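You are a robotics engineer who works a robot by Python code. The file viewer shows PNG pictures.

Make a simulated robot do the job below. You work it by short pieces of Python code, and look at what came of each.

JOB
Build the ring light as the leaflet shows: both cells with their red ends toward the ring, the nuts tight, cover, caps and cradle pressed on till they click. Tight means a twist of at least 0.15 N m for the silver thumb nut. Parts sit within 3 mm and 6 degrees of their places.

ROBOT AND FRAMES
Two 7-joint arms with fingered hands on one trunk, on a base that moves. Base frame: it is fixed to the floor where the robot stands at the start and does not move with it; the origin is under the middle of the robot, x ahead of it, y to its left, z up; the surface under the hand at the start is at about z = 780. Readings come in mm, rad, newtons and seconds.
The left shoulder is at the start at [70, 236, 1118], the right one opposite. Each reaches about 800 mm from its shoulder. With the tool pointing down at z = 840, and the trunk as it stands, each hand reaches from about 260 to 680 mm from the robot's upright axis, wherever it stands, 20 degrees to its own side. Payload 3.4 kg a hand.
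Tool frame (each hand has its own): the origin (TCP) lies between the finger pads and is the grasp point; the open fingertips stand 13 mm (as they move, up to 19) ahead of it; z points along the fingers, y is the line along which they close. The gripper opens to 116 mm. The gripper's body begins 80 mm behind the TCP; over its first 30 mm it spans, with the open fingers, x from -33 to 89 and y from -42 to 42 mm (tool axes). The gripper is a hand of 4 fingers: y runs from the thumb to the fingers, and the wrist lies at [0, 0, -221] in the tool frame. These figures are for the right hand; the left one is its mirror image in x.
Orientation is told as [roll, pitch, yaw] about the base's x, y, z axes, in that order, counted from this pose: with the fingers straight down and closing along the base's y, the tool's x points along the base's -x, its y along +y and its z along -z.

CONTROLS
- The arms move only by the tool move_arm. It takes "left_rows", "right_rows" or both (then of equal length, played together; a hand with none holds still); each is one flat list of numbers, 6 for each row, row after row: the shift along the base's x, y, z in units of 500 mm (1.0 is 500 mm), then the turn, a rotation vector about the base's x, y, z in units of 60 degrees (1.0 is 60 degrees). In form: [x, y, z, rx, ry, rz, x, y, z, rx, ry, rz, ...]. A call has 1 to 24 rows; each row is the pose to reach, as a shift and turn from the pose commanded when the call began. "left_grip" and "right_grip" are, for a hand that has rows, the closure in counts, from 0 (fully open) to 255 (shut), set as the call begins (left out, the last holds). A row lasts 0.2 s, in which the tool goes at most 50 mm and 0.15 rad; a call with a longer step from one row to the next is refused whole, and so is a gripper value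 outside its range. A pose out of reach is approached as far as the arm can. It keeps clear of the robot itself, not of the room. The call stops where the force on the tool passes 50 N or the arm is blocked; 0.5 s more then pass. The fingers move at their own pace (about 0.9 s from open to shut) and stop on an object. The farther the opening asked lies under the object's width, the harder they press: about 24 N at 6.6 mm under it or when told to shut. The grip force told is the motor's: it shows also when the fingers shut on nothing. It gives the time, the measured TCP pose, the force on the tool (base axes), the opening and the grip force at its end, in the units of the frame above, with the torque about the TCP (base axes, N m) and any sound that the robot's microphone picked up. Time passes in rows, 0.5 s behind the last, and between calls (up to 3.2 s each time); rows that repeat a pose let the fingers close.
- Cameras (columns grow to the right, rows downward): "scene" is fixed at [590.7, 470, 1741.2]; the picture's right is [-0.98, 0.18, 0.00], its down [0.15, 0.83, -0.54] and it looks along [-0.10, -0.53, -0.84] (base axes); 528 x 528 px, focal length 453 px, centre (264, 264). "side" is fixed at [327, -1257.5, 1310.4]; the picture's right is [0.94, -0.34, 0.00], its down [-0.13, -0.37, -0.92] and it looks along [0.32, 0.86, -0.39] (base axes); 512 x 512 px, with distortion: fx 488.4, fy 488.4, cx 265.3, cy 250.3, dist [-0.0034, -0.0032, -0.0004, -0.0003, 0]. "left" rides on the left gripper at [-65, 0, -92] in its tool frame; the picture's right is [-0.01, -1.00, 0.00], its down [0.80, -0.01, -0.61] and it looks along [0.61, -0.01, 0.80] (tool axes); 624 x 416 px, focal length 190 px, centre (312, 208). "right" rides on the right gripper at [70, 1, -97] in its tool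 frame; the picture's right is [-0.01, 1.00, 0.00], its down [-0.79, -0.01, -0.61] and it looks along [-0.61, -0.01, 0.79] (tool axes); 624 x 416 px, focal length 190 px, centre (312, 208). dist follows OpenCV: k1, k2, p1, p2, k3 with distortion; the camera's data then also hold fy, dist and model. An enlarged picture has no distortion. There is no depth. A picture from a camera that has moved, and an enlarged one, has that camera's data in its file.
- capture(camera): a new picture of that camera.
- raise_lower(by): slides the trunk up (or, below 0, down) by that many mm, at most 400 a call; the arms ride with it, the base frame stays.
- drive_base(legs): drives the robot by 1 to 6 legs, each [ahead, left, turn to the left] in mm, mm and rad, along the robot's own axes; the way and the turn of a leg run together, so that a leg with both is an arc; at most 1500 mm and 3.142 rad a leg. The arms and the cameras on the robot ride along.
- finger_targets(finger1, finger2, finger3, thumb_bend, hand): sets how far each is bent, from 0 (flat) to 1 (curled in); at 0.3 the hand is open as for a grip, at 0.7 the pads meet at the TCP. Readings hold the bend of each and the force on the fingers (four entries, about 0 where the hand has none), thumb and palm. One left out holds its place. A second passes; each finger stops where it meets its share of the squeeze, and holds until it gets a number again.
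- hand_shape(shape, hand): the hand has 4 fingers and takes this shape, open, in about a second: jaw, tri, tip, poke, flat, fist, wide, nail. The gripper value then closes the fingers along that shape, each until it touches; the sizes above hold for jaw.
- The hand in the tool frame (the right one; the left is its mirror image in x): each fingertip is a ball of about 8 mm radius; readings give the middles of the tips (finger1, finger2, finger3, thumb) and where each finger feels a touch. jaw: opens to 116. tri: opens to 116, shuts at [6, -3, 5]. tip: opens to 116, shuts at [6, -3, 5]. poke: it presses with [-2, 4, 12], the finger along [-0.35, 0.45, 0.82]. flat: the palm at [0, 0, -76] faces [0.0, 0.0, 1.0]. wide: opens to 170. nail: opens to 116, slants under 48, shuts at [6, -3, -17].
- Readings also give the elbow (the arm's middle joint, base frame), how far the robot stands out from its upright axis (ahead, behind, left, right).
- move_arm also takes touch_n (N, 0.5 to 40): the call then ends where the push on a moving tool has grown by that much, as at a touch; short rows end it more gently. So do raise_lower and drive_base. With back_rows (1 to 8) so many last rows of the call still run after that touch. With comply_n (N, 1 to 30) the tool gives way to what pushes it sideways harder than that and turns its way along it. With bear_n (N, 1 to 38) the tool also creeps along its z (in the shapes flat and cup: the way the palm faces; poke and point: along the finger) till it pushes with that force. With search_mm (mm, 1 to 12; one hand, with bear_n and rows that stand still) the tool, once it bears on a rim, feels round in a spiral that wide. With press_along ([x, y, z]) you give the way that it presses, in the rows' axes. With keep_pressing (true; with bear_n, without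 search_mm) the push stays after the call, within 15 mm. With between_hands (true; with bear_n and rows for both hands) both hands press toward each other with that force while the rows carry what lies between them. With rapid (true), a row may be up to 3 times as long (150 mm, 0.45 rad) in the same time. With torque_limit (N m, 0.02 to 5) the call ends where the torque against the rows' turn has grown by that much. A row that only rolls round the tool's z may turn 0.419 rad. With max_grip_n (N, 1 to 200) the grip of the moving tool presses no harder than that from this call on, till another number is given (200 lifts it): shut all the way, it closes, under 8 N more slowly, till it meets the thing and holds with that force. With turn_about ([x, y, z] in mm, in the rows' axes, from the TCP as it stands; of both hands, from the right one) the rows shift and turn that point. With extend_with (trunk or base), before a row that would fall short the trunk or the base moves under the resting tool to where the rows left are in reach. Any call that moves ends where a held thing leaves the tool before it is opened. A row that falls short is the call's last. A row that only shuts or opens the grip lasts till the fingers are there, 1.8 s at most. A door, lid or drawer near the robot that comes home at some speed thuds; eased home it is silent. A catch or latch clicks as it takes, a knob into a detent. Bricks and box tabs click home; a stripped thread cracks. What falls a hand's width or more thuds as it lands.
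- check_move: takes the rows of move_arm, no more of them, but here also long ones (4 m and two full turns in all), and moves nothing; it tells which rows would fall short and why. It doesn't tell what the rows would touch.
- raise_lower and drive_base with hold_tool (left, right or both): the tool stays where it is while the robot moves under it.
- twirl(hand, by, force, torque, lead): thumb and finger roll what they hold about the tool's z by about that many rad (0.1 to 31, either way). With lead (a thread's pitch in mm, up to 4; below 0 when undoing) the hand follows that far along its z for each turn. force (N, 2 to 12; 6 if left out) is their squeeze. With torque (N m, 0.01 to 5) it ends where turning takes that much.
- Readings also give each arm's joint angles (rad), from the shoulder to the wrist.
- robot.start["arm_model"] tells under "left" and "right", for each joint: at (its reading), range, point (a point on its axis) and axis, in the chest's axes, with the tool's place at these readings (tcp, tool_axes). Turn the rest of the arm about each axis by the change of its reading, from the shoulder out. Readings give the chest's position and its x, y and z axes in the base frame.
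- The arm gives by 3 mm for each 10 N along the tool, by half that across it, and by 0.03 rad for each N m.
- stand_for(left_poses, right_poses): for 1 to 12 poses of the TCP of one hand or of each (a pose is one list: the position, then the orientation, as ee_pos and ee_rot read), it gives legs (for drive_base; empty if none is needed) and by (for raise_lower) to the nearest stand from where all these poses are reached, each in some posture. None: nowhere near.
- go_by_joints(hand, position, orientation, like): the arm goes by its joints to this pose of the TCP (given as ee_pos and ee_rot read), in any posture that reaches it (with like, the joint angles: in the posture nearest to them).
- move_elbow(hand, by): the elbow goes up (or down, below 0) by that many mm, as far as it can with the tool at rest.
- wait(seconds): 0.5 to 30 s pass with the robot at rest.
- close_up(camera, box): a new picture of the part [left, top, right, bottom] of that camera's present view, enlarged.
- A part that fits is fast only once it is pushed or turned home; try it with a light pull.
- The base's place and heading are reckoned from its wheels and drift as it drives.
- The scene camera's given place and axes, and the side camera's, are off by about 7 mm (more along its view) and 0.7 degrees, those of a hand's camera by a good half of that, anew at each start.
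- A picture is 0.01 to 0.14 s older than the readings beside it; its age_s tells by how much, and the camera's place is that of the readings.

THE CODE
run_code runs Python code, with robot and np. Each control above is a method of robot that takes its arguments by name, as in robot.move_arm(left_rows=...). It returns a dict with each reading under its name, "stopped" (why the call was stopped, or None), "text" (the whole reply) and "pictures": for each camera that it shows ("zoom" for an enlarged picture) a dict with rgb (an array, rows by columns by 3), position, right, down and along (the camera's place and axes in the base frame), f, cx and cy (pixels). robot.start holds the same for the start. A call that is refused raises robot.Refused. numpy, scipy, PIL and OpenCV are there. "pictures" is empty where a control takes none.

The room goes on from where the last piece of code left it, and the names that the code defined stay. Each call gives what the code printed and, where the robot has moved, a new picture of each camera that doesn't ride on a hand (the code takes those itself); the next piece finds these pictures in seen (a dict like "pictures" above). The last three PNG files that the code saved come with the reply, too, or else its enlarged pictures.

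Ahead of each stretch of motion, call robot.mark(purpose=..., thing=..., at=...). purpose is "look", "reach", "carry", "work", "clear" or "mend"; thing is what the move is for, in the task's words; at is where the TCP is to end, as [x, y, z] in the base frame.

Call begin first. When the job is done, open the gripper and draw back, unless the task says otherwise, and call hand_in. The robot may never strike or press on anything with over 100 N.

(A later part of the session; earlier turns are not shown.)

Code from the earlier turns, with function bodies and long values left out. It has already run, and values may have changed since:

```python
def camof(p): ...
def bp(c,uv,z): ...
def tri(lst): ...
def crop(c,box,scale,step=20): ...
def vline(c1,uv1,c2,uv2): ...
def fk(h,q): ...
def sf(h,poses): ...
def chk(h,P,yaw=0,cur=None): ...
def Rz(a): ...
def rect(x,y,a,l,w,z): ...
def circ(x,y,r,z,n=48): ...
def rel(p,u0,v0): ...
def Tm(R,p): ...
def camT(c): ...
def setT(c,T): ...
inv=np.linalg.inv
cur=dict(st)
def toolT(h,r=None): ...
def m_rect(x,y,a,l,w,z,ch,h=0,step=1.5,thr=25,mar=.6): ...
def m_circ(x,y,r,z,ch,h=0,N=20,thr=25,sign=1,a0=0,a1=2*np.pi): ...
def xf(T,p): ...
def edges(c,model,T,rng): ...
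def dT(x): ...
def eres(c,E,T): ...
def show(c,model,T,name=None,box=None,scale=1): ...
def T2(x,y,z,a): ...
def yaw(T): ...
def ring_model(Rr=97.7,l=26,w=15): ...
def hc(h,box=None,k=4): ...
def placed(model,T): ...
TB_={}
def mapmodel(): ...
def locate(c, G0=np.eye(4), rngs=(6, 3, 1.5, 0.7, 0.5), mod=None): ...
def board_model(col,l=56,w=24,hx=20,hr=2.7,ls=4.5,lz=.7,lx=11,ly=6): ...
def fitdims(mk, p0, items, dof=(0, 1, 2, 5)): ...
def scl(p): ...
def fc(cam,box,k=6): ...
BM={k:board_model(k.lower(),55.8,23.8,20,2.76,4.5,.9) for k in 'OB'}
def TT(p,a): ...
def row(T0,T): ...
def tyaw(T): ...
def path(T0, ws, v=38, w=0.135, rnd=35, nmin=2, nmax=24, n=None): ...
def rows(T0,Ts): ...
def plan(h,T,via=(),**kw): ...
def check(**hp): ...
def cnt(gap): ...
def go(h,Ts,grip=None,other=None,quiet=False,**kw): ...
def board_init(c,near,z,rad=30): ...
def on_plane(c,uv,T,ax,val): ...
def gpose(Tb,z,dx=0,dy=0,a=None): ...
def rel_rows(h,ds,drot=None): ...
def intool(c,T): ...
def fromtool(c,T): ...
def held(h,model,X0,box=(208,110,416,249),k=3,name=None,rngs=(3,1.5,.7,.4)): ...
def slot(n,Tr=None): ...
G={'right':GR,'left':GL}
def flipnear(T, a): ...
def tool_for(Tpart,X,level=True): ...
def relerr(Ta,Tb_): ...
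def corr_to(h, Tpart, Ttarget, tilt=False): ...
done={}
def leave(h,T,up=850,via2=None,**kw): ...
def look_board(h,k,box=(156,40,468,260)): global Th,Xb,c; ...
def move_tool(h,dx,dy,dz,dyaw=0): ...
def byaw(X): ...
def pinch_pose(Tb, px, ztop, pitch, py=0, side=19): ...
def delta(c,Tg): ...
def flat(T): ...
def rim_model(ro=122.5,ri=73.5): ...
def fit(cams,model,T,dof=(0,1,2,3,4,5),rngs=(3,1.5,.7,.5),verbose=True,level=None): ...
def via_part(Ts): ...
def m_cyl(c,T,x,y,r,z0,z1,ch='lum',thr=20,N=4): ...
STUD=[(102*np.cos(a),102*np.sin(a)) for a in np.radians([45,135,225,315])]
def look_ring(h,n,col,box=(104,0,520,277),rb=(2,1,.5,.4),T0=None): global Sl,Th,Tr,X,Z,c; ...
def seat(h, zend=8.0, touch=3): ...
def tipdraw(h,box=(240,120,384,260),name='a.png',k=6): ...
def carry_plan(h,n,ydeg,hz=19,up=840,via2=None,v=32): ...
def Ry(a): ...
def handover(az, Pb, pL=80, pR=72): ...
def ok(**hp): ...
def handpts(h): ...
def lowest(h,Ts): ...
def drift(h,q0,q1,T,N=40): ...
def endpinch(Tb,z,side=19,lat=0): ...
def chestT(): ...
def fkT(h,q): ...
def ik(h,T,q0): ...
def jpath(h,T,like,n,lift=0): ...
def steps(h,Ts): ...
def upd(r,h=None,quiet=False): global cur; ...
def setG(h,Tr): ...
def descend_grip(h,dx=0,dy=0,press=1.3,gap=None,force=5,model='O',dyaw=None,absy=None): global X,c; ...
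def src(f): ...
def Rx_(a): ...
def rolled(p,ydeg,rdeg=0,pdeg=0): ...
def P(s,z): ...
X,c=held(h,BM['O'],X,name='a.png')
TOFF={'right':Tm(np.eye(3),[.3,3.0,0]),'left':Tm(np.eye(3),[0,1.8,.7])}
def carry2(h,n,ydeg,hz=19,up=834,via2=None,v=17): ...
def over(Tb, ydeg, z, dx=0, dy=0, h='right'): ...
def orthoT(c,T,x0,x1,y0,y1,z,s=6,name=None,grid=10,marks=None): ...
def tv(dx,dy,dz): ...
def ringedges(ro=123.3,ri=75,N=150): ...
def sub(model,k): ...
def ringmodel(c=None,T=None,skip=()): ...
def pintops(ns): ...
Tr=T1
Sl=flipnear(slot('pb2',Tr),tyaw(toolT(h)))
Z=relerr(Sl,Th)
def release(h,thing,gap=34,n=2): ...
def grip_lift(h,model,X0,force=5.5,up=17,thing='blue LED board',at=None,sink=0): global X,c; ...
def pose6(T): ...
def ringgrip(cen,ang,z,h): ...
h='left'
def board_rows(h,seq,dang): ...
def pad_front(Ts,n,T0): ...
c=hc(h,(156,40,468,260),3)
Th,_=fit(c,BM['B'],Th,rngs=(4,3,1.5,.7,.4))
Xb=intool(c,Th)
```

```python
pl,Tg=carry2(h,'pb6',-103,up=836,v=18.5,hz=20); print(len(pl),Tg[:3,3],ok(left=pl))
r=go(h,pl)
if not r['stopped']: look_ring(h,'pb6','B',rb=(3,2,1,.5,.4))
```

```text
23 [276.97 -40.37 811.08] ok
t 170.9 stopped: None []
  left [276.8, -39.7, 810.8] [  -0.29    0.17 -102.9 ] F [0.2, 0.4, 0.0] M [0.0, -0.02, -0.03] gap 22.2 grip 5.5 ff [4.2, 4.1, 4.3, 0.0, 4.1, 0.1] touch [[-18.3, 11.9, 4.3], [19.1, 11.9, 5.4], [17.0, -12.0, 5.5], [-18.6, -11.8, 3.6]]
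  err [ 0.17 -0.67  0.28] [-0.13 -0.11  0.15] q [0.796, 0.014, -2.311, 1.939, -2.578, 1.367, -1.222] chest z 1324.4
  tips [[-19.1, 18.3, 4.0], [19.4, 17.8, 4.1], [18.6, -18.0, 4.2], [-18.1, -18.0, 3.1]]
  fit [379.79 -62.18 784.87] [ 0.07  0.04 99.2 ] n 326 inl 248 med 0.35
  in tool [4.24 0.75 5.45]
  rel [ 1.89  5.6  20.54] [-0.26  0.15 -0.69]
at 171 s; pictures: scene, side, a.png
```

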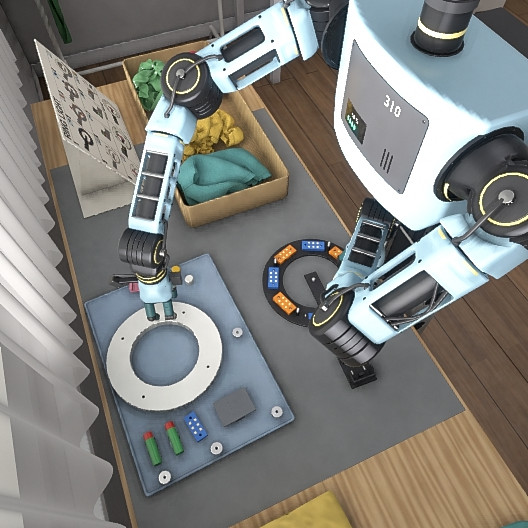

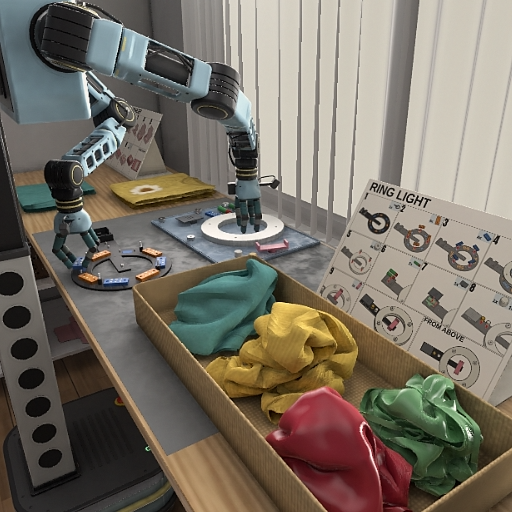

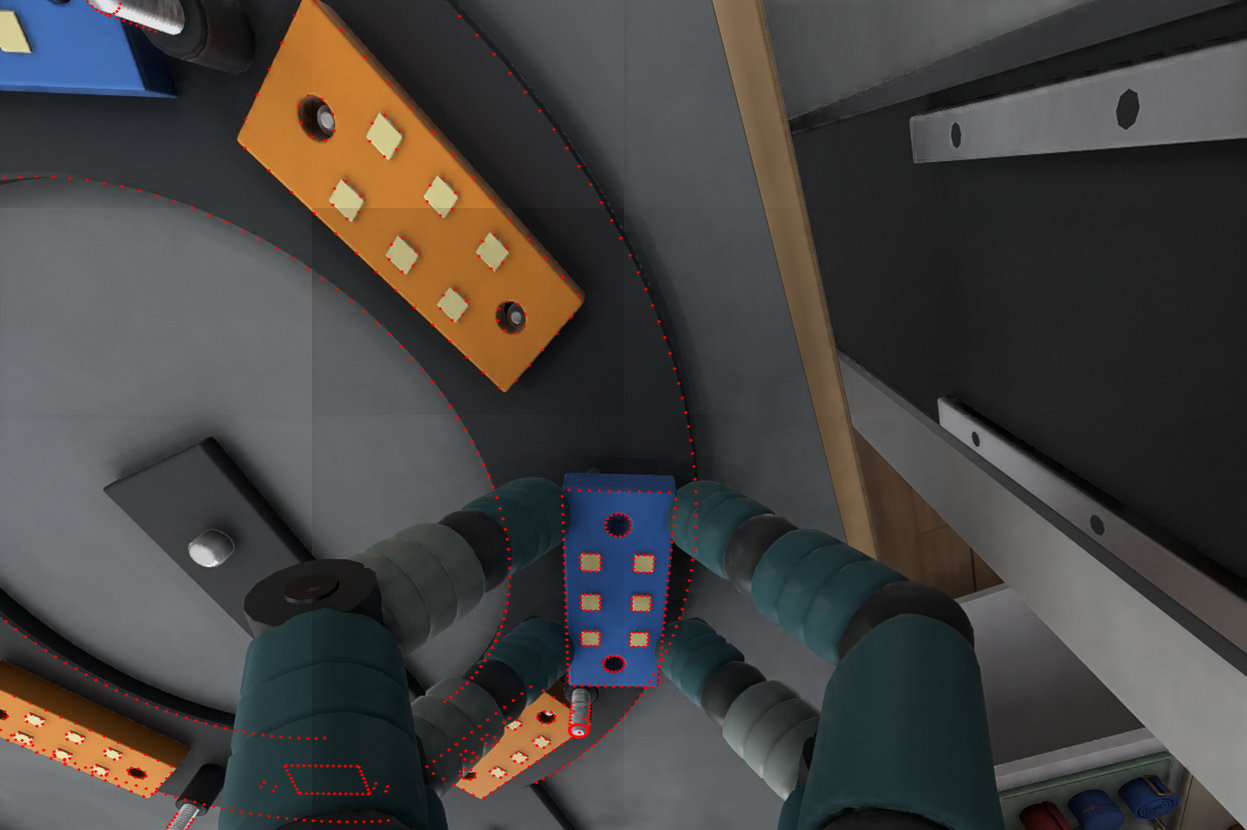

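```python
d,rv=corr_to(h,Th,Sl@T2(0,0,16.8,0))
go(h,rel_rows(h,[d*[.7,.7,.2],d*[1,1,.7],d],rv))
look_ring(h,'pb6','B',T0=Tr)
if np.hypot(Z[0,3],Z[1,3])<2.5:
    seat(h,8.5); look_ring(h,'pb6','B',T0=Tr)
```

```text
t 172.0 stopped: None []
  left [282.0, -43.5, 807.4] [  -0.34    0.06 -102.5 ] F [-0.8, 0.2, -0.3] M [0.01, 0.01, 0.0] gap 22.2 grip 5.4 ff [4.2, 4.1, 4.2, 0.1, 4.0, 0.1] touch [[-18.1, 11.9, 4.1], [18.3, 11.9, 5.3], [17.4, -13.1, 5.2], [-19.2, -11.2, 4.3]]
  err [-0.14  0.65 -0.34] [ 0.1  -0.08  0.28] q [0.794, 0.007, -2.302, 1.911, -2.567, 1.353, -1.232] chest z 1324.4
  tips [[-19.1, 18.3, 4.0], [19.4, 17.8, 4.1], [18.6, -18.0, 4.2], [-18.1, -18.0, 3.1]]
  fit [380.32 -62.55 784.32] [ 0.14  0.09 99.21] n 358 inl 285 med 0.37
  in tool [4.25 0.73 5.49]
  rel [-0.58 -0.49 16.42] [-0.16  0.08 -0.25]
t 173.5 stopped: None []
  left [281.3, -43.7, 799.6] [  -0.4     0.17 -101.81] F [-0.2, 0.3, 1.6] M [-0.01, -0.03, -0.01] gap 22.2 grip 5.6 ff [5.1, 4.3, 4.5, 0.0, 3.9, 0.1] touch [[-19.1, 13.1, 5.7], [19.7, 13.7, 4.8], [17.9, -12.3, 4.5], [-19.1, -12.0, 5.3]]
  err [ 0.36  0.88 -1.62] [-0.12 -0.03 -0.44] q [0.782, 0.003, -2.309, 1.88, -2.573, 1.333, -1.232] chest z 1324.4
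  tips [[-19.1, 18.3, 4.0], [19.4, 17.8, 4.1], [18.6, -18.0, 4.2], [-18.1, -18.0, 3.1]]
  fit [380.35 -61.9  784.23] [ 0.12  0.03 99.17] n 327 inl 250 med 0.4
  in tool [4.22 0.77 5.35]
  rel [-1.03 -0.33  8.47] [-0.18 -0.03  0.25]
at 174 s; pictures: scene, side, a.png
```

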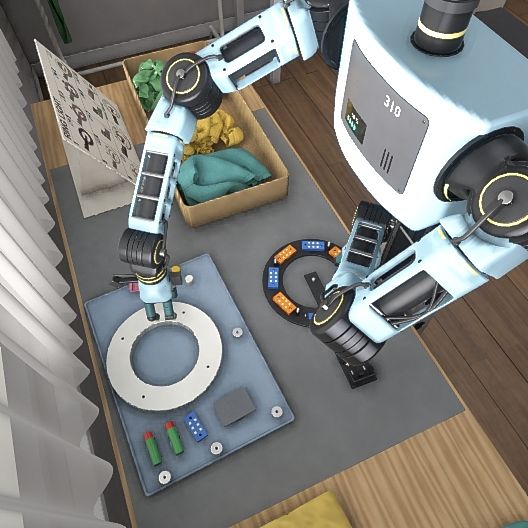

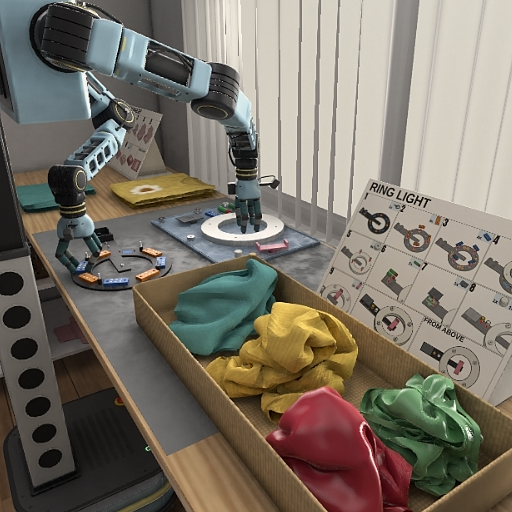

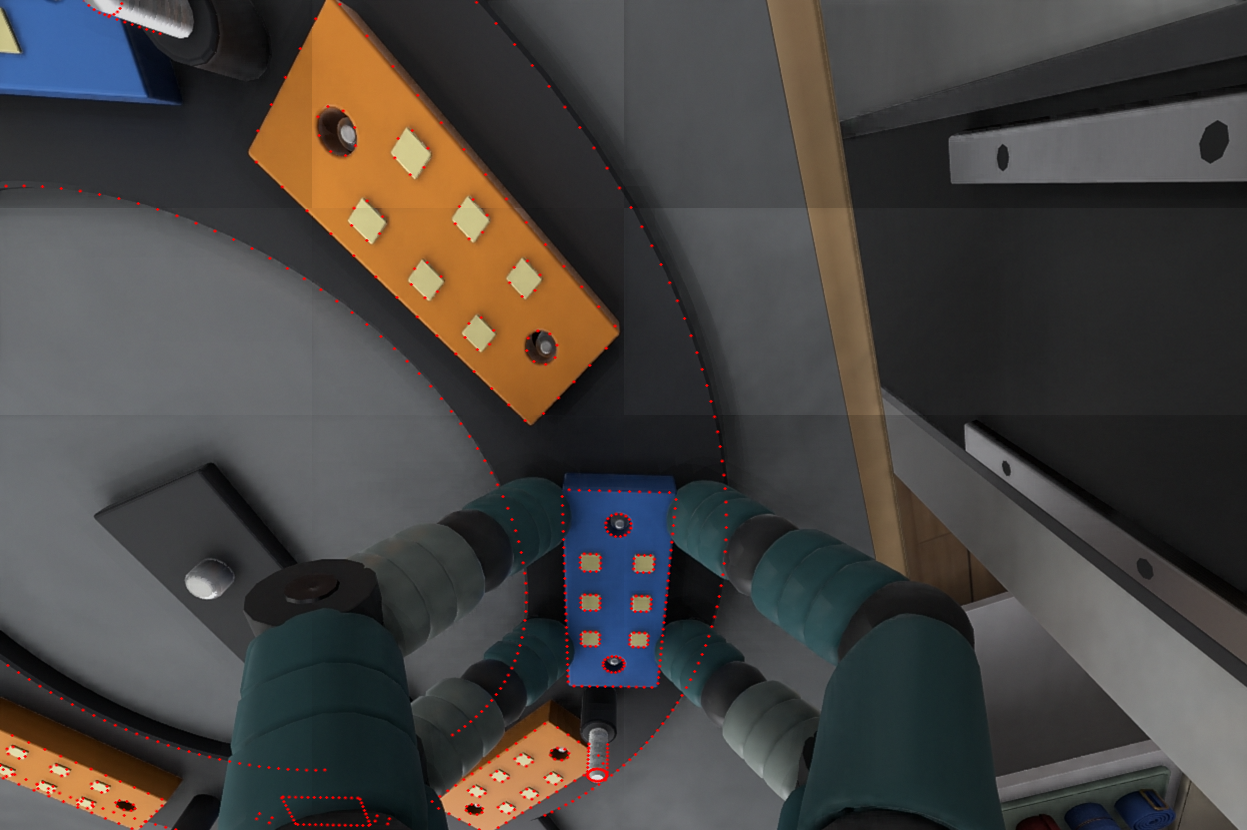

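```python
done['pb6']=slot('pb6',np.eye(4))@T2(0,0,8.5,0); unsure={'pb2','pb4','pb6'}
release('left','blue LED board')
TOFF['left']=Tm(np.eye(3),[0,0,.7])
Tg=over(TB_['B4'],-66.1,826,dx=3,dy=0,h='left'); Tg[:3,3]+=[2,0,0]
robot.mark(purpose='reach',thing='blue LED board',at=[float(v) for v in Tg[:3,3]])
p0=toolT(h)[:3,3]
pl=plan(h,Tg,via=[[p0[0],p0[1],856],[Tg[0,3]-25,Tg[1,3]-15,852]],rnd=24,rwin=(.2,.9),v=42)
print(len(pl),ok(left=pl)); print([np.round(T[:3,3]).tolist() for T in pl])
r=go(h,pl,grip=cnt(30))
look_board(h,'B4'); orthoT(c,Th,-45,45,-55,55,2,7,'b.png')
```

```text
gap 32.9
16 ok
[[282.0, -44.0, 813.0], [282.0, -43.0, 839.0], [308.0, -26.0, 856.0], [341.0, -4.0, 855.0], [374.0, 19.0, 855.0], [407.0, 41.0, 855.0], [439.0, 63.0, 854.0], [472.0, 86.0, 854.0], [505.0, 108.0, 854.0], [538.0, 130.0, 853.0], [571.0, 152.0, 853.0], [604.0, 175.0, 853.0], [636.0, 197.0, 852.0], [669.0, 219.0, 849.0], [688.0, 231.0, 835.0], [697.0, 236.0, 827.0]]
t 178.9 stopped: None []
  left [697.5, 236.1, 826.4] [  0.06   0.17 -66.41] F [-0.2, -0.4, 0.3] M [-0.04, 0.01, -0.03] gap 30.5 grip 0.0 ff [0.0, 0.1, 0.0, 0.0, 0.0, 0.0] touch None
  err [-0.95 -0.37  0.3 ] [-0.18 -0.02  0.31] q [1.178, 0.412, -1.876, 1.012, -1.663, 0.993, -2.255] chest z 1325.1
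  tips [[-18.5, 23.0, 4.2], [18.1, 22.1, 3.1], [19.3, -23.2, 4.6], [-17.8, -22.9, 4.2]]
  fit [699.31 233.54 796.16] [ -0.     0.17 113.53] n 169 inl 169 med 0.16
  in tool [-3.92 -0.41 30.13] [ 0.07 -0.29 -0.23]
at 179 s; pictures: scene, side, a.png, b.png
```

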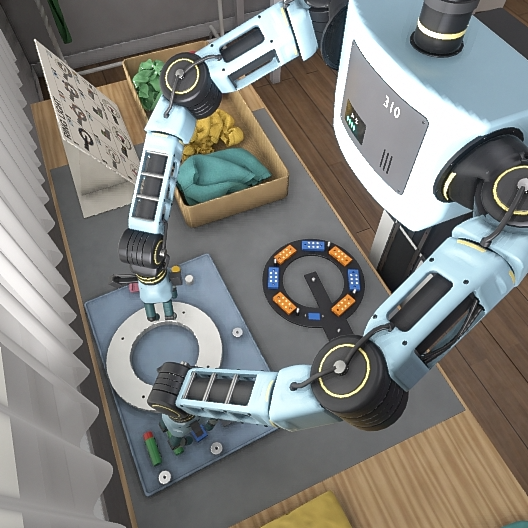

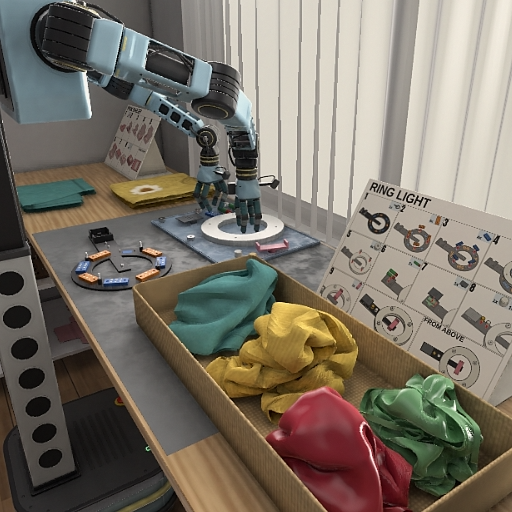

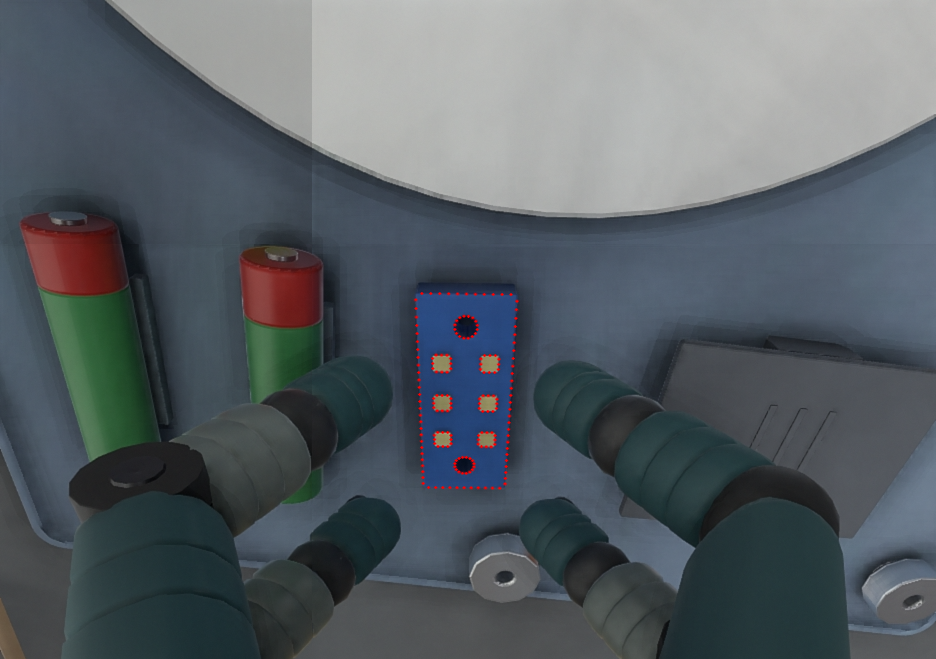

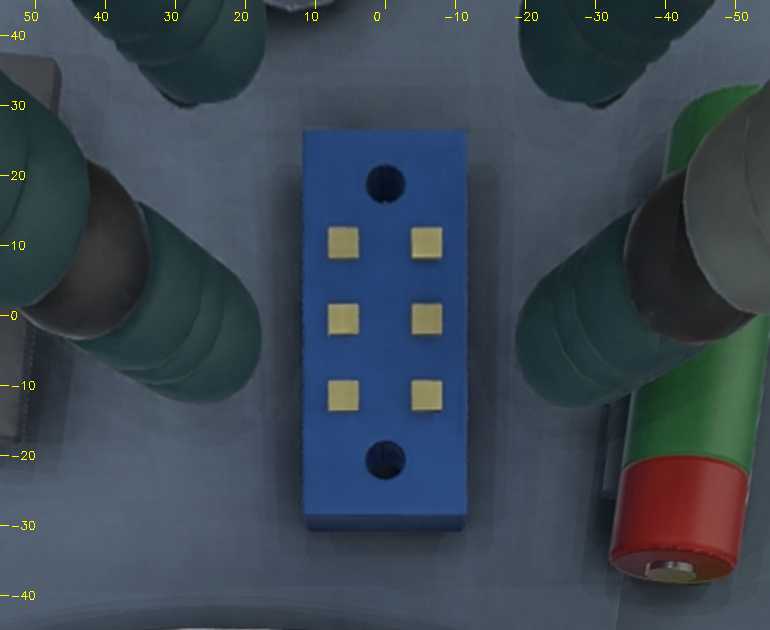

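```python
pl=board_rows('left',[(2.5,.6,23),(2,.8,14),(2,.8,8.5),(2,.8,5.9)],0)
r=go(h,pl)
c=hc(h,(156,40,468,260),3); Th,_=fit(c,BM['B'],Th,rngs=(4,3,1.5,.7,.4)); Xb=intool(c,Th); print(Xb[:3,3],np.degrees(byaw(Xb)))
show(c,BM['B'],Th,'a.png')
```

```text
t 180.0 stopped: None []
  left [697.2, 232.6, 801.6] [ -0.06   0.11 -65.89] F [-0.3, 0.6, 2.5] M [0.01, -0.02, 0.03] gap 30.5 grip 0.0 ff [1.9, 0.0, 0.9, 0.0, 0.1, 0.0] touch [[-18.3, 24.2, 14.0], None, [17.5, -25.1, 13.8], None]
  err [-0.14  1.28  0.57] [ 0.1  -0.08 -0.29] q [1.119, 0.346, -1.869, 0.885, -1.651, 0.96, -2.3] chest z 1325.2
  tips [[-18.5, 23.0, 4.2], [18.1, 22.1, 3.1], [19.3, -23.2, 4.6], [-17.8, -22.9, 4.2]]
  fit [697.6  232.33 793.7 ] [  0.21  -0.09 113.63] n 169 inl 169 med 0.16
[-1.17  0.49  6.04] -0.324861701245418
at 180 s; pictures: scene, side, a.png
```

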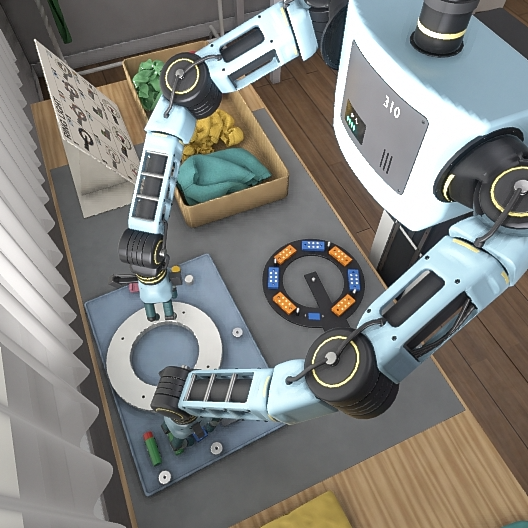

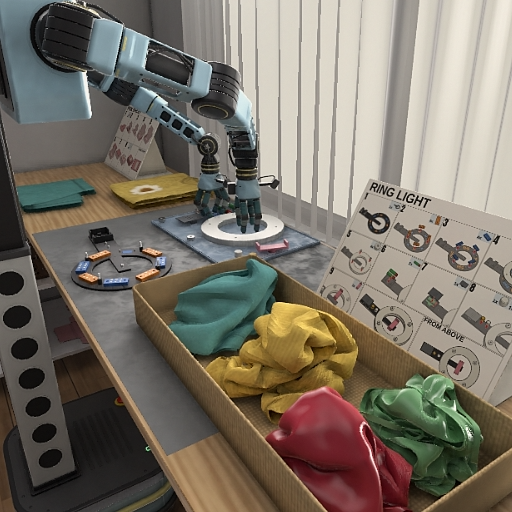

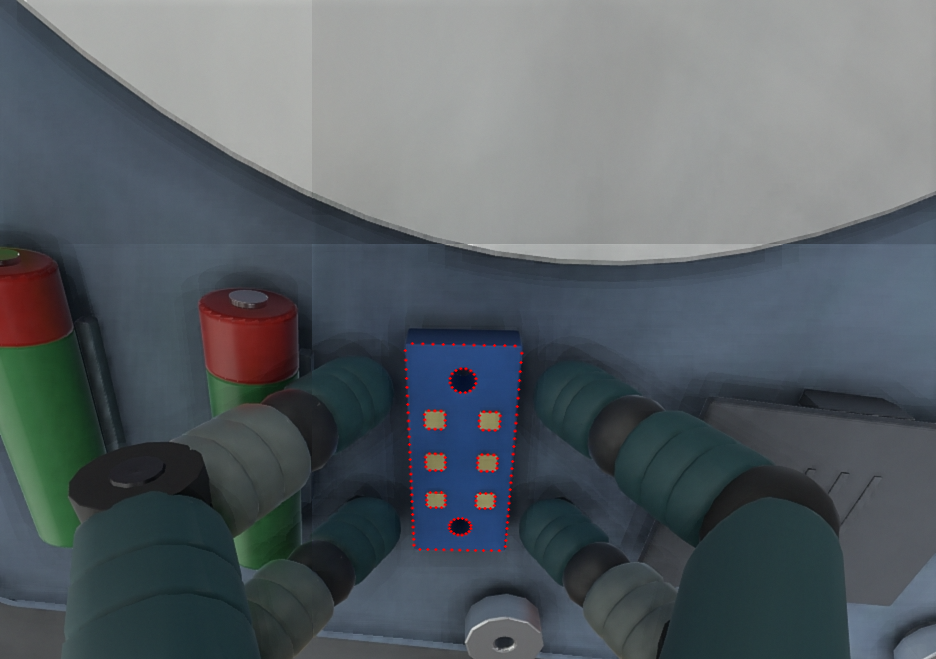

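```python
grip_lift(h,BM['B'],Xb,at=[398.,34.,810.],sink=0,up=24)
if X[2,3]<7.2 and abs(X[2,2])>.998:
    G['left']=T2(2.5,0,0,0)
    pl,Tg=carry2(h,'pb0',-13,up=836,v=18.5,hz=19); print(len(pl),Tg[:3,3],ok(left=pl))
    r=go(h,pl)
    if not r['stopped']: look_ring(h,'pb0','B',rb=(3,2,1,.5,.4))
```

```text
t 181.0 stopped: None []
  left [697.7, 233.2, 801.9] [ -0.06   0.11 -65.89] F [-0.3, 0.2, 3.1] M [-0.02, -0.05, 0.02] gap 22.4 grip 5.8 ff [6.0, 4.5, 5.8, 0.1, 4.3, 0.0] touch [[-19.1, 14.3, 7.0], [18.7, 12.1, 5.8], [17.6, -14.0, 7.4], [-18.8, -12.1, 4.3]]
  err [-0.5 -0.6 -0.3] [0. 0. 0.] q [1.119, 0.342, -1.868, 0.878, -1.648, 0.96, -2.304] chest z 1325.1
  tips [[-19.0, 17.8, 3.7], [19.1, 17.4, 3.4], [18.8, -18.4, 4.6], [-19.3, -17.9, 4.0]]
t 182.1 stopped: None []
  left [696.3, 234.9, 825.4] [  0.06   0.17 -65.89] F [-0.2, -0.2, -0.6] M [-0.01, -0.02, -0.01] gap 22.0 grip 5.8 ff [4.7, 4.4, 4.6, 0.0, 4.5, 0.0] touch [[-19.2, 11.9, 3.8], [19.4, 12.3, 4.8], [18.0, -12.1, 4.7], [-19.0, -11.8, 3.7]]
  err [ 1.4 -1.7  0.5] [-0.1   0.08  0.  ] q [1.175, 0.407, -1.873, 1.007, -1.667, 0.993, -2.243] chest z 1325.1
  tips [[-19.0, 17.8, 3.7], [19.1, 17.4, 3.4], [18.8, -18.4, 4.6], [-19.3, -17.9, 4.0]]
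  fit [698.59 232.99 817.69] [  0.19   0.04 114.01] n 148 inl 146 med 0.25
  in tool [-0.79  0.71  5.93] [ 0.39 -0.25 -0.18]
[[-18.27 -17.01   2.26]
 [ 19.83 -16.73   2.73]
 [ 19.65  19.06   1.28]
 [-18.46  18.69   1.72]]
23 [399.28  33.23 810.83] ok
t 187.1 stopped: None []
  left [398.5, 33.0, 810.2] [  0.57   0.34 -13.29] F [0.0, 0.1, -0.5] M [0.04, 0.01, -0.01] gap 20.9 grip 5.3 ff [4.1, 4.6, 4.3, 0.1, 4.5, 0.0] touch [[-18.0, 11.9, 6.2], [19.3, 11.4, 4.7], [19.1, -12.3, 5.4], [-18.1, -11.9, 6.4]]
  err [0.78 0.23 0.63] [-0.2  -0.05  0.11] q [0.852, 0.407, -2.025, 1.957, -2.51, 1.283, -0.145] chest z 1325.0
  tips [[-18.9, 18.4, 4.9], [19.1, 17.4, 3.4], [18.8, -18.4, 4.6], [-18.7, -18.1, 3.3]]
  fit [377.92 -60.41 783.81] [-0.1   0.1  99.42] n 343 inl 312 med 0.28
  in tool [-0.89  0.76  6.21]
  rel [-0.52  0.62 18.39] [-0.51 -1.27 -0.46]
at 187 s; pictures: scene, side, a.png
```

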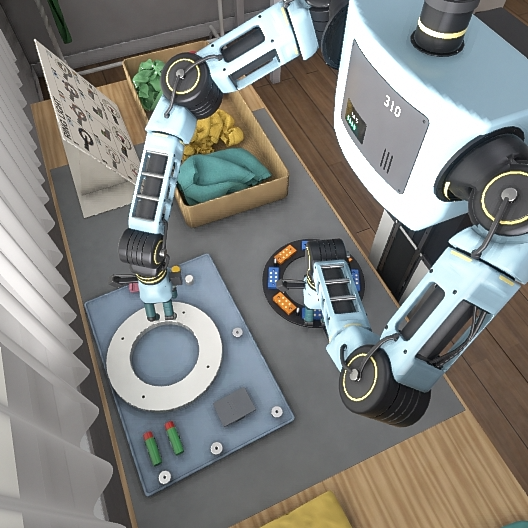

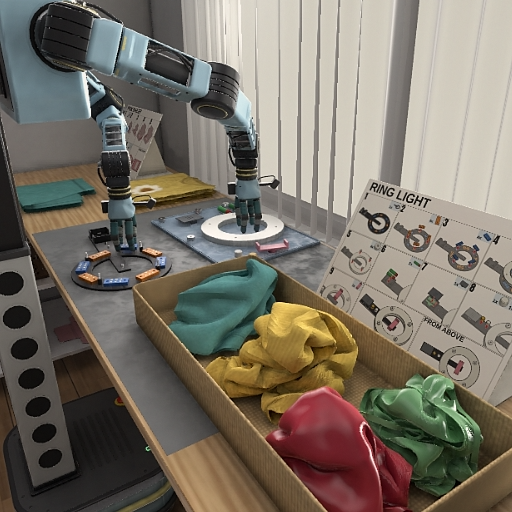

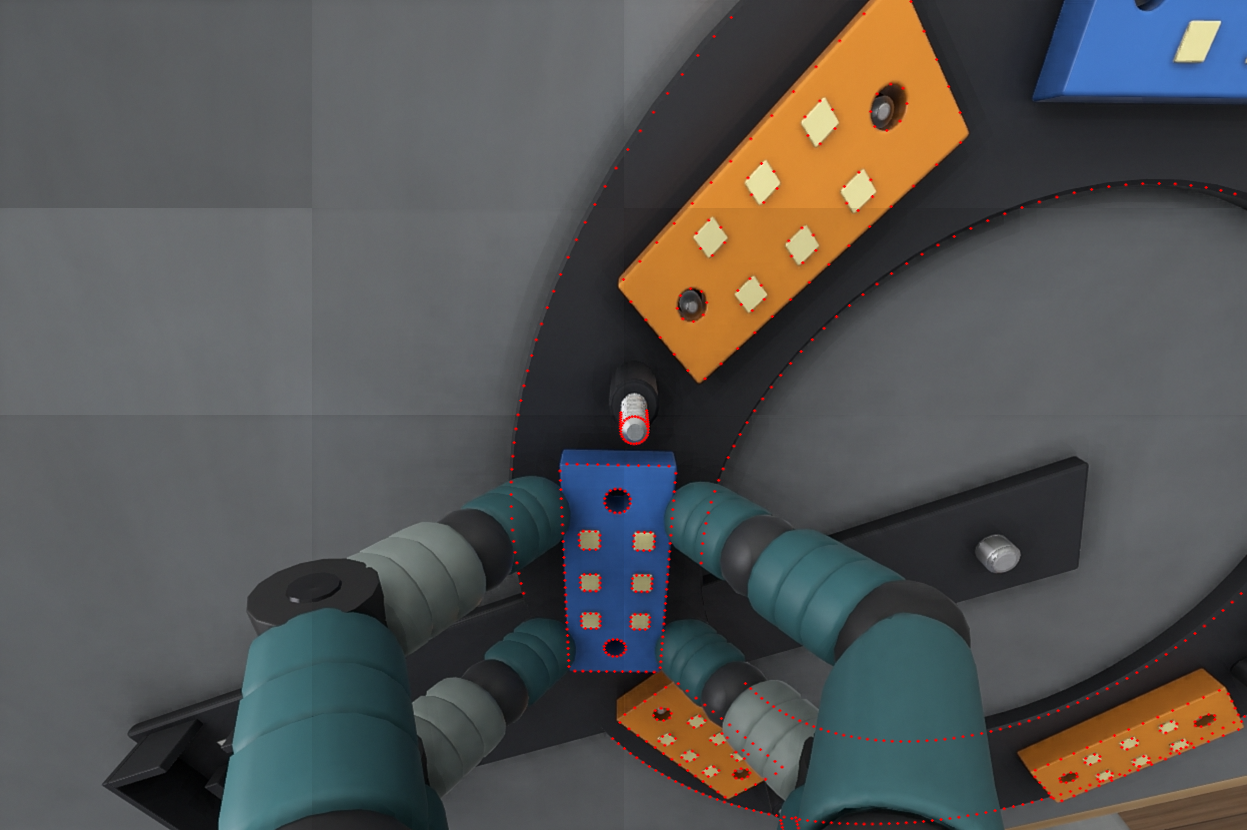

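```python
seat(h,8.5); look_ring(h,'pb0','B',T0=Tr)
```

```text
t 188.7 stopped: None []
  left [398.6, 34.3, 799.7] [  0.29   0.4  -12.83] F [0.6, 0.4, 1.9] M [0.02, -0.04, 0.0] gap 20.9 grip 5.3 ff [4.8, 4.5, 4.3, 0.0, 4.7, 0.1] touch [[-19.3, 11.5, 5.5], [19.1, 11.8, 4.9], [19.4, -12.3, 4.8], [-18.8, -12.8, 5.0]]
  err [-0.35 -0.67 -0.89] [ 0.27 -0.12 -0.  ] q [0.836, 0.4, -2.03, 1.922, -2.52, 1.258, -0.145] chest z 1325.0
  tips [[-18.9, 18.4, 4.9], [19.1, 17.4, 3.4], [18.8, -18.4, 4.6], [-18.7, -18.1, 3.3]]
  fit [376.74 -59.82 784.46] [ 0.06  0.13 99.22] n 317 inl 275 med 0.3
  in tool [-0.95  0.84  5.89]
  rel [-0.2   0.57  8.98] [-0.16 -0.21  0.16]
at 189 s; pictures: scene, side, a.png
```

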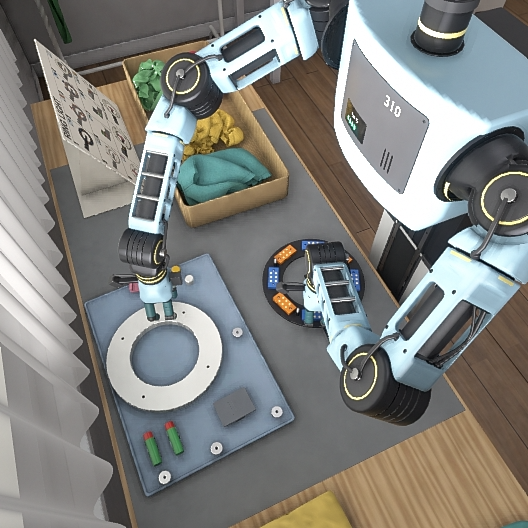

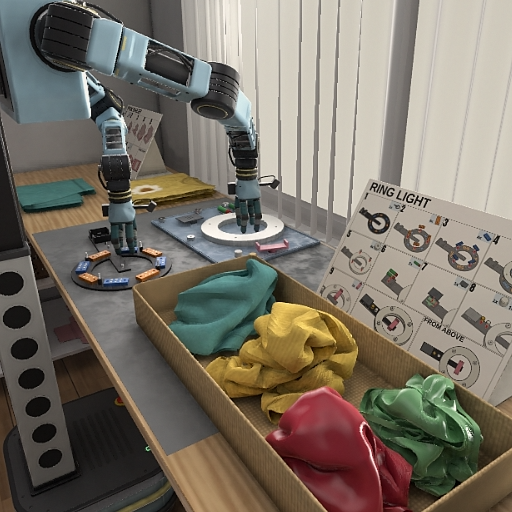

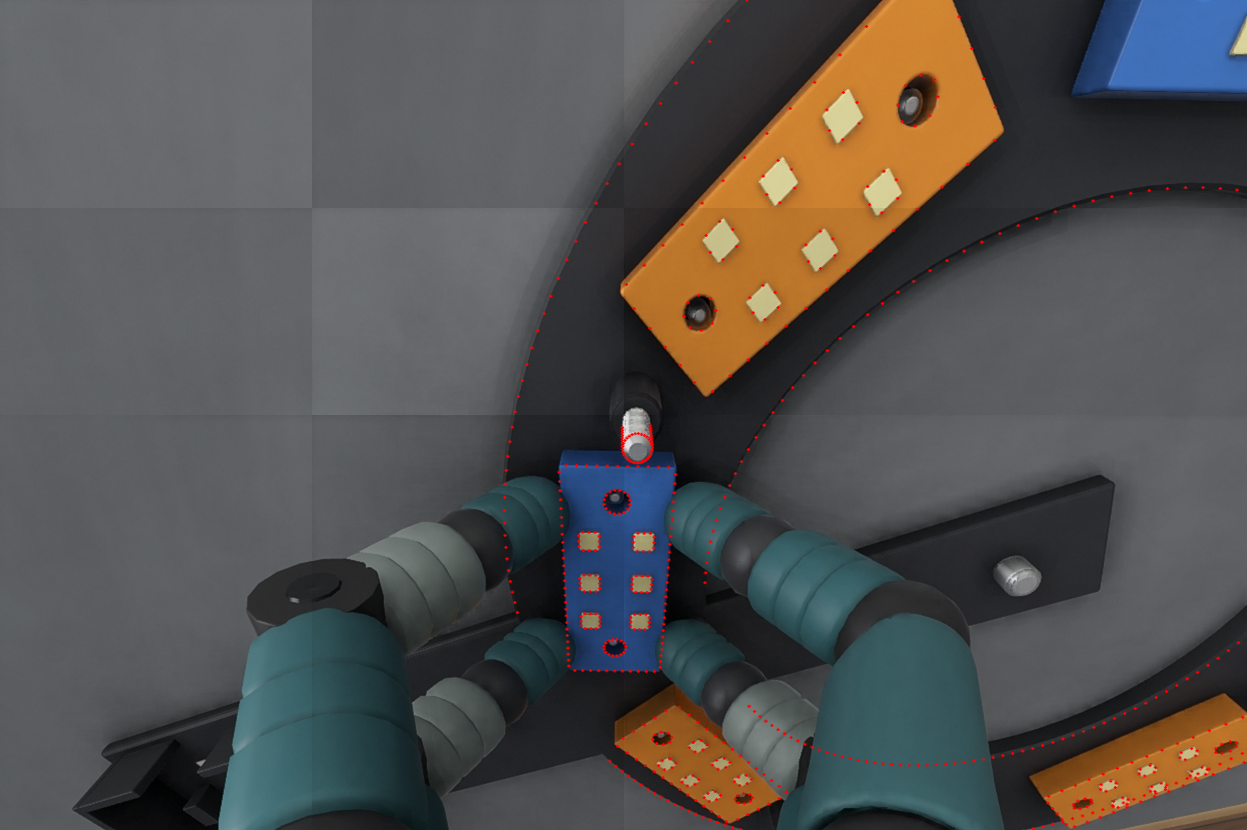

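```python
done['pb0']=slot('pb0',np.eye(4))@T2(0,0,8.5,0); unsure={'pb2','pb4','pb6','pb0'}
cR=hc('right',(0,0,624,416),3)
cs=fc('scene',(100,290,230,420),6)
def dmodel(ro,ri,rh=3.1,hh=17.6,N=240):
    return [m_circ(0,0,ro,0,'lum',h='far',N=N),m_circ(0,0,ri,0,'lum',h='far',N=N*2//3,sign=-1)]+[m_circ(x,y,rh,0,'lum',h='far',N=28,sign=-1) for x,y in STUD]
TD=T2(741.5,65.5,805,np.radians(15.86))
# holes only, from the scene camera
Hm=[m_circ(x,y,3.1,0,'lum',h='far',N=28,sign=-1) for x,y in STUD]
TDs,_=fit(cs,Hm,TD,dof=(0,1,5),rngs=(2,1,.7))
for g in dmodel(124,75)[:2]:
    E=edges(cs,[g],TDs,3); Pw=xf(inv(TDs),bp(cs,E[:,3:5],TDs[2,3])); print(len(E),np.percentile(np.hypot(Pw[:,0],Pw[:,1]),[10,50,90]))
show(cs,dmodel(124,75),TDs,'a.png',scale=1.3); show(cR,dmodel(124,75),TDs,'b.png',scale=.8)
```

```text
fit [744.31  67.63 805.  ] [ 0.    0.   15.85] n 38 inl 34 med 0.27
136 [124.04 124.39 125.  ]
71 [74.92 75.26 75.47]
at 189 s; pictures: a.png, b.png
```

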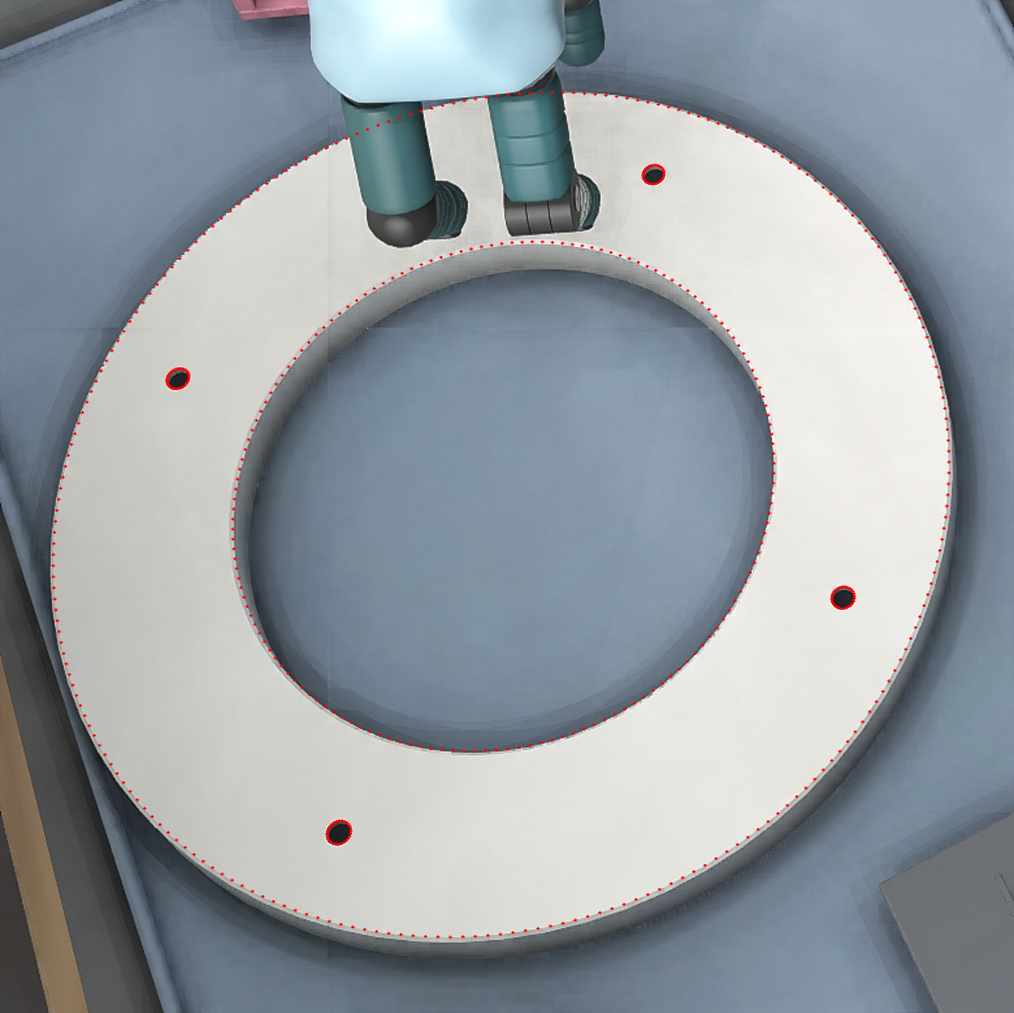

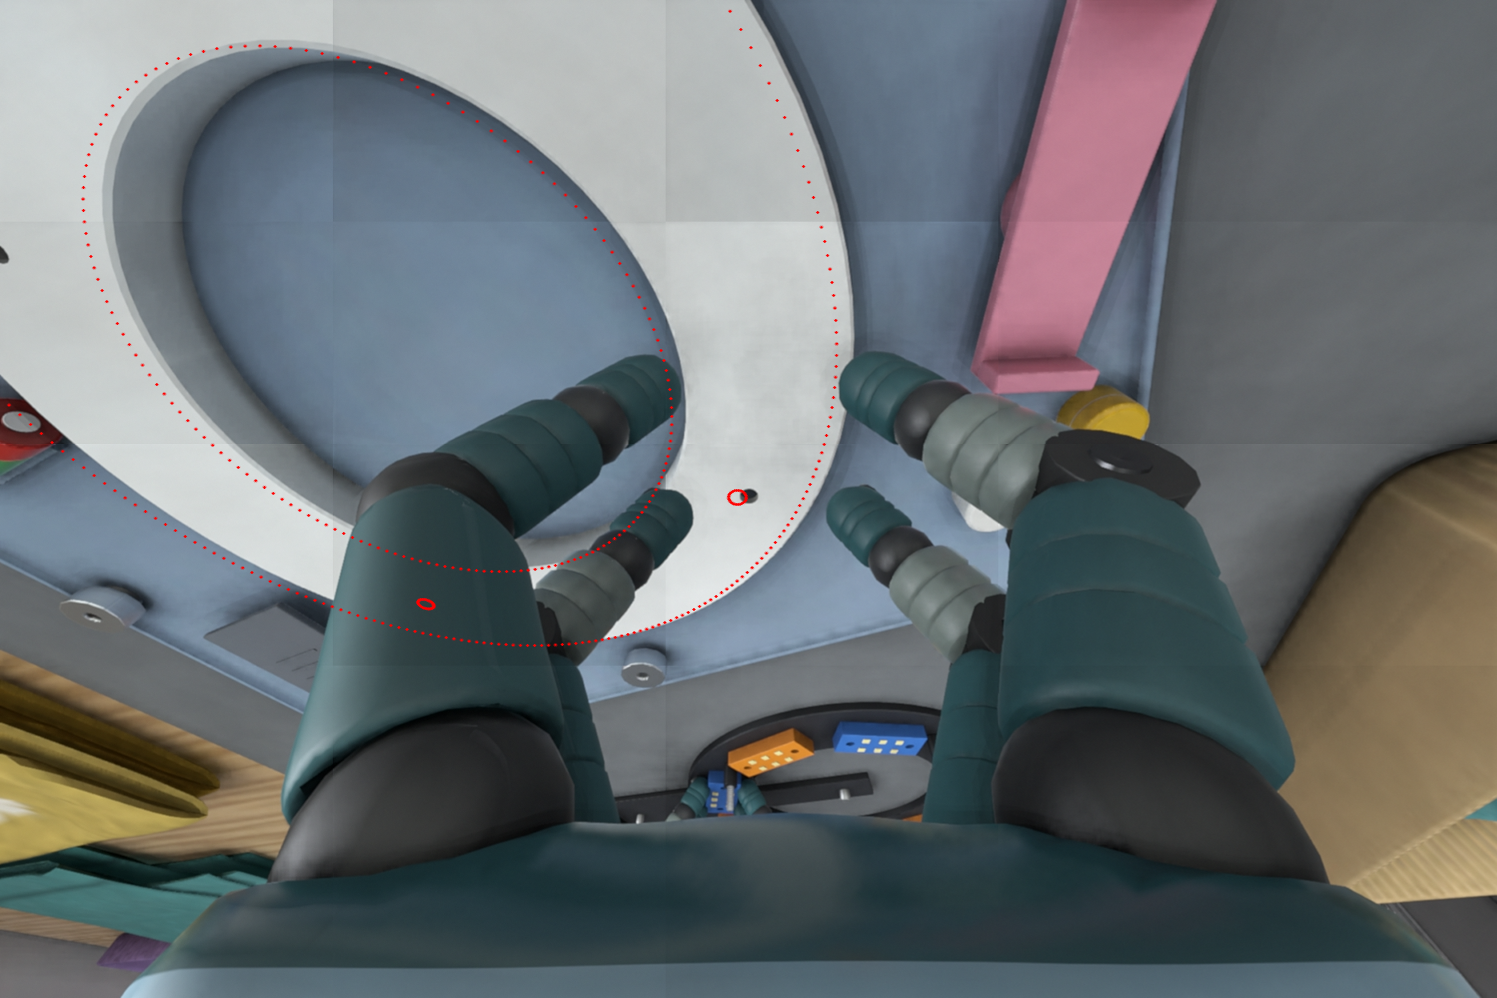

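```python
def dmodel(ro=124.6,ri=74.7,rh=3.1,N=240,ze=-.8):
    return [m_circ(0,0,ro,ze,'lum',h='far',N=N),m_circ(0,0,ri,ze,'lum',h='far',N=N*2//3,sign=-1)]+[m_circ(x,y,rh,0,'lum',h='far',N=28,sign=-1) for x,y in STUD]
T0=TDs.copy(); T0[1,3]-=4
for ro,ri in[(124.6,74.7),(124.3,75),(124,75.2),(125,75)]:
    TDr,E=fit(cR,dmodel(ro,ri),T0,rngs=(4,3,2,1,.5),level=.2)
TDr,E=fit(cR,dmodel(),T0,rngs=(4,3,2,1,.5),level=.2)
show(cR,dmodel(),TDr,'b.png',box=(0,0,1300,900),scale=1.1)
print(intool(cR,TDr)[:3,3])
```

```text
fit [744.08  63.15 804.2 ] [ 0.05  0.02 15.54] n 163 inl 163 med 0.15
  fit [744.45  63.24 805.08] [-0.29 -0.08 15.82] n 161 inl 144 med 0.41
  fit [745.03  63.26 805.76] [-0.5  -0.02 15.93] n 154 inl 125 med 0.51
  fit [743.87  63.48 803.85] [ 0.01 -0.01 15.64] n 165 inl 163 med 0.15
  fit [744.08  63.15 804.2 ] [ 0.05  0.02 15.54] n 163 inl 163 med 0.15
[  3.77 -97.43  38.19]
at 189 s; pictures: b.png
```

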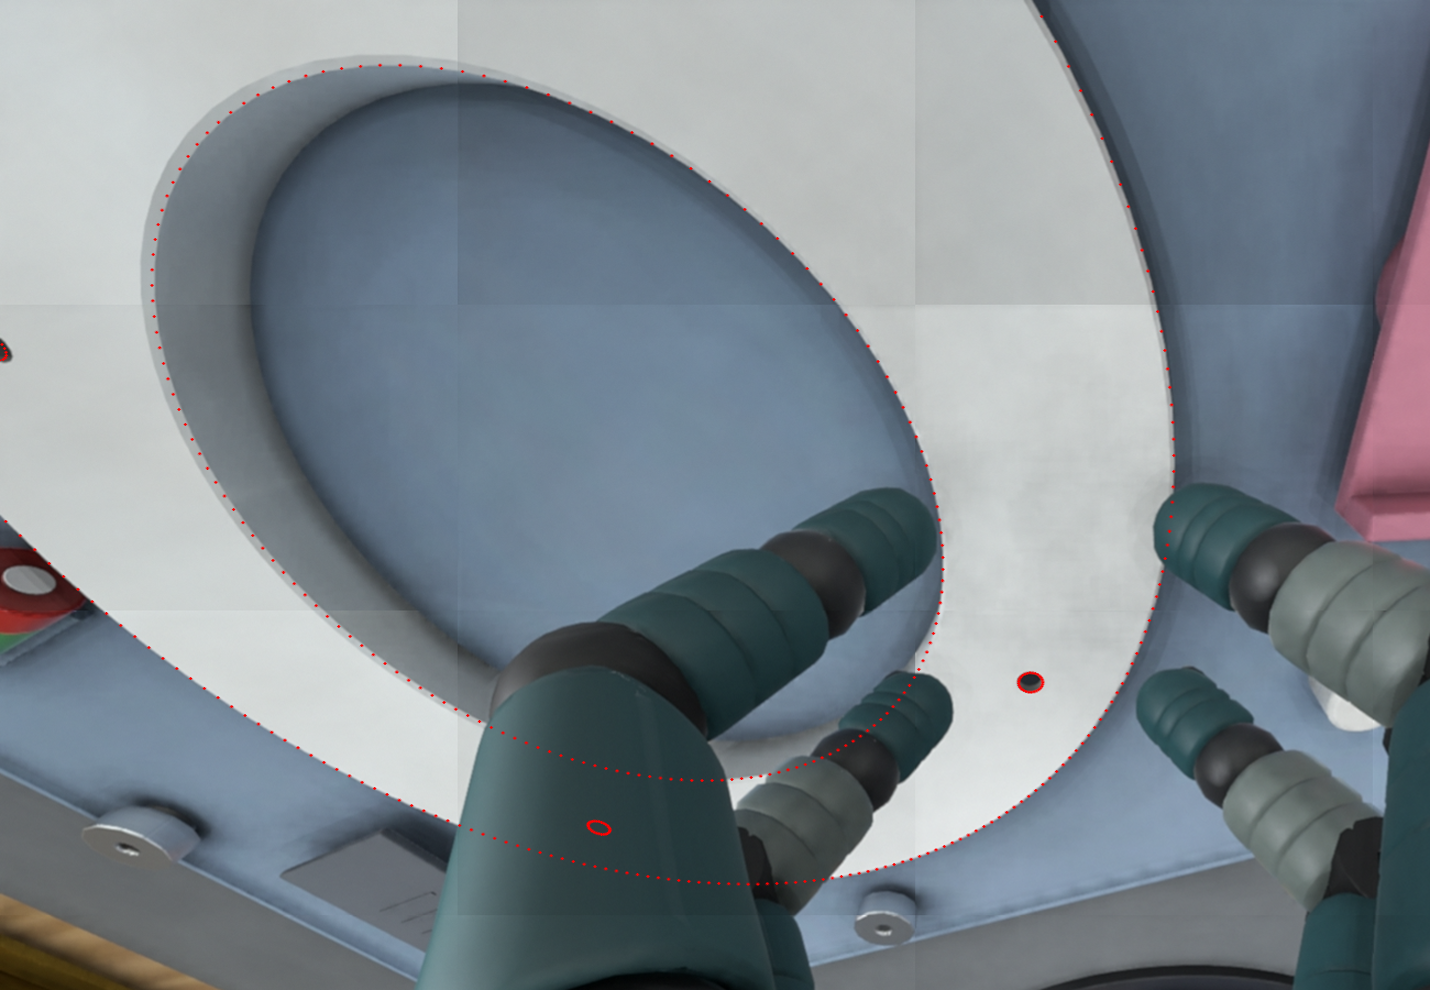

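```python
DMOD=dmodel()
release('left','blue LED board')
LG=ringgrip([745.5,66.5],120,828,'left')
robot.mark(purpose='reach',thing='white diffuser ring',at=[float(v) for v in LG[:3,3]])
p0=toolT('left')[:3,3]
plL=plan('left',LG,via=[[p0[0],p0[1],856],[LG[0,3]-25,LG[1,3]-10,852]],rnd=24,rwin=(.2,.9),v=42)
Xd=intool(cR,TDr)
RG=toolT('right').copy(); RG[:3,3]+=RG[:3,:3]@[Xd[0,3],Xd[1,3]+97.7+.5,0]; RG[2,3]=828
plR=plan('right',RG,n=len(plL))
print(len(plL),ok(left=plL,right=plR))
r=go('left',plL,grip=cnt(40),other=('right',plR,cnt(62)))
cL=hc('left',(0,0,624,330),3); cR=hc('right',(0,0,624,330),3)
TDl,_=fit(cL,DMOD,TDs,rngs=(6,4,3,2,1,.5),level=.3); TDr,_=fit(cR,DMOD,TDr,rngs=(4,3,2,1,.5),level=.3)
print(intool(cL,TDl)[:3,3],intool(cR,TDr)[:3,3])
show(cL,DMOD,TDl,'a.png',scale=.7); show(cR,DMOD,TDr,'b.png',scale=.7)
```

```text
gap 34.5
11 ok
t 192.9 stopped: None []
  left [698.9, 150.7, 827.9] [ 0.23 -0.23 30.14] F [-0.5, 0.1, 0.2] M [-0.01, 0.04, 0.0] gap 40.0 grip 0.1 ff [0.0, 0.1, 0.0, 0.1, 0.0, 0.0] touch None
  right [735.1, -31.9, 827.5] [  0.11   0.17 173.78] F [0.7, 0.6, 1.3] M [0.0, -0.02, 0.0] gap 60.8 grip 0.0 ff [0.0, 0.0, 0.0, 0.1, 0.0, 0.0] touch None
  err [-2.1   0.15  0.1 ] [-0.31  0.08 -0.14] q [1.021, 0.271, -1.59, 1.007, -1.96, 1.157, -0.429] chest z 1326.3
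  tips [[-18.7, 28.4, 4.6], [19.0, 27.7, 4.0], [19.2, -28.0, 5.1], [-19.1, -28.5, 4.5]]
  fit [744.49  66.54 804.97] [-0.2   0.01 15.62] n 220 inl 195 med 0.19
  fit [742.51  63.37 805.18] [ 0.09  0.02 15.63] n 163 inl 159 med 0.17
[  1.73 -95.92  22.47] [ -0.68 -97.97  22.5 ]
at 193 s; pictures: scene, side, a.png, b.png
```

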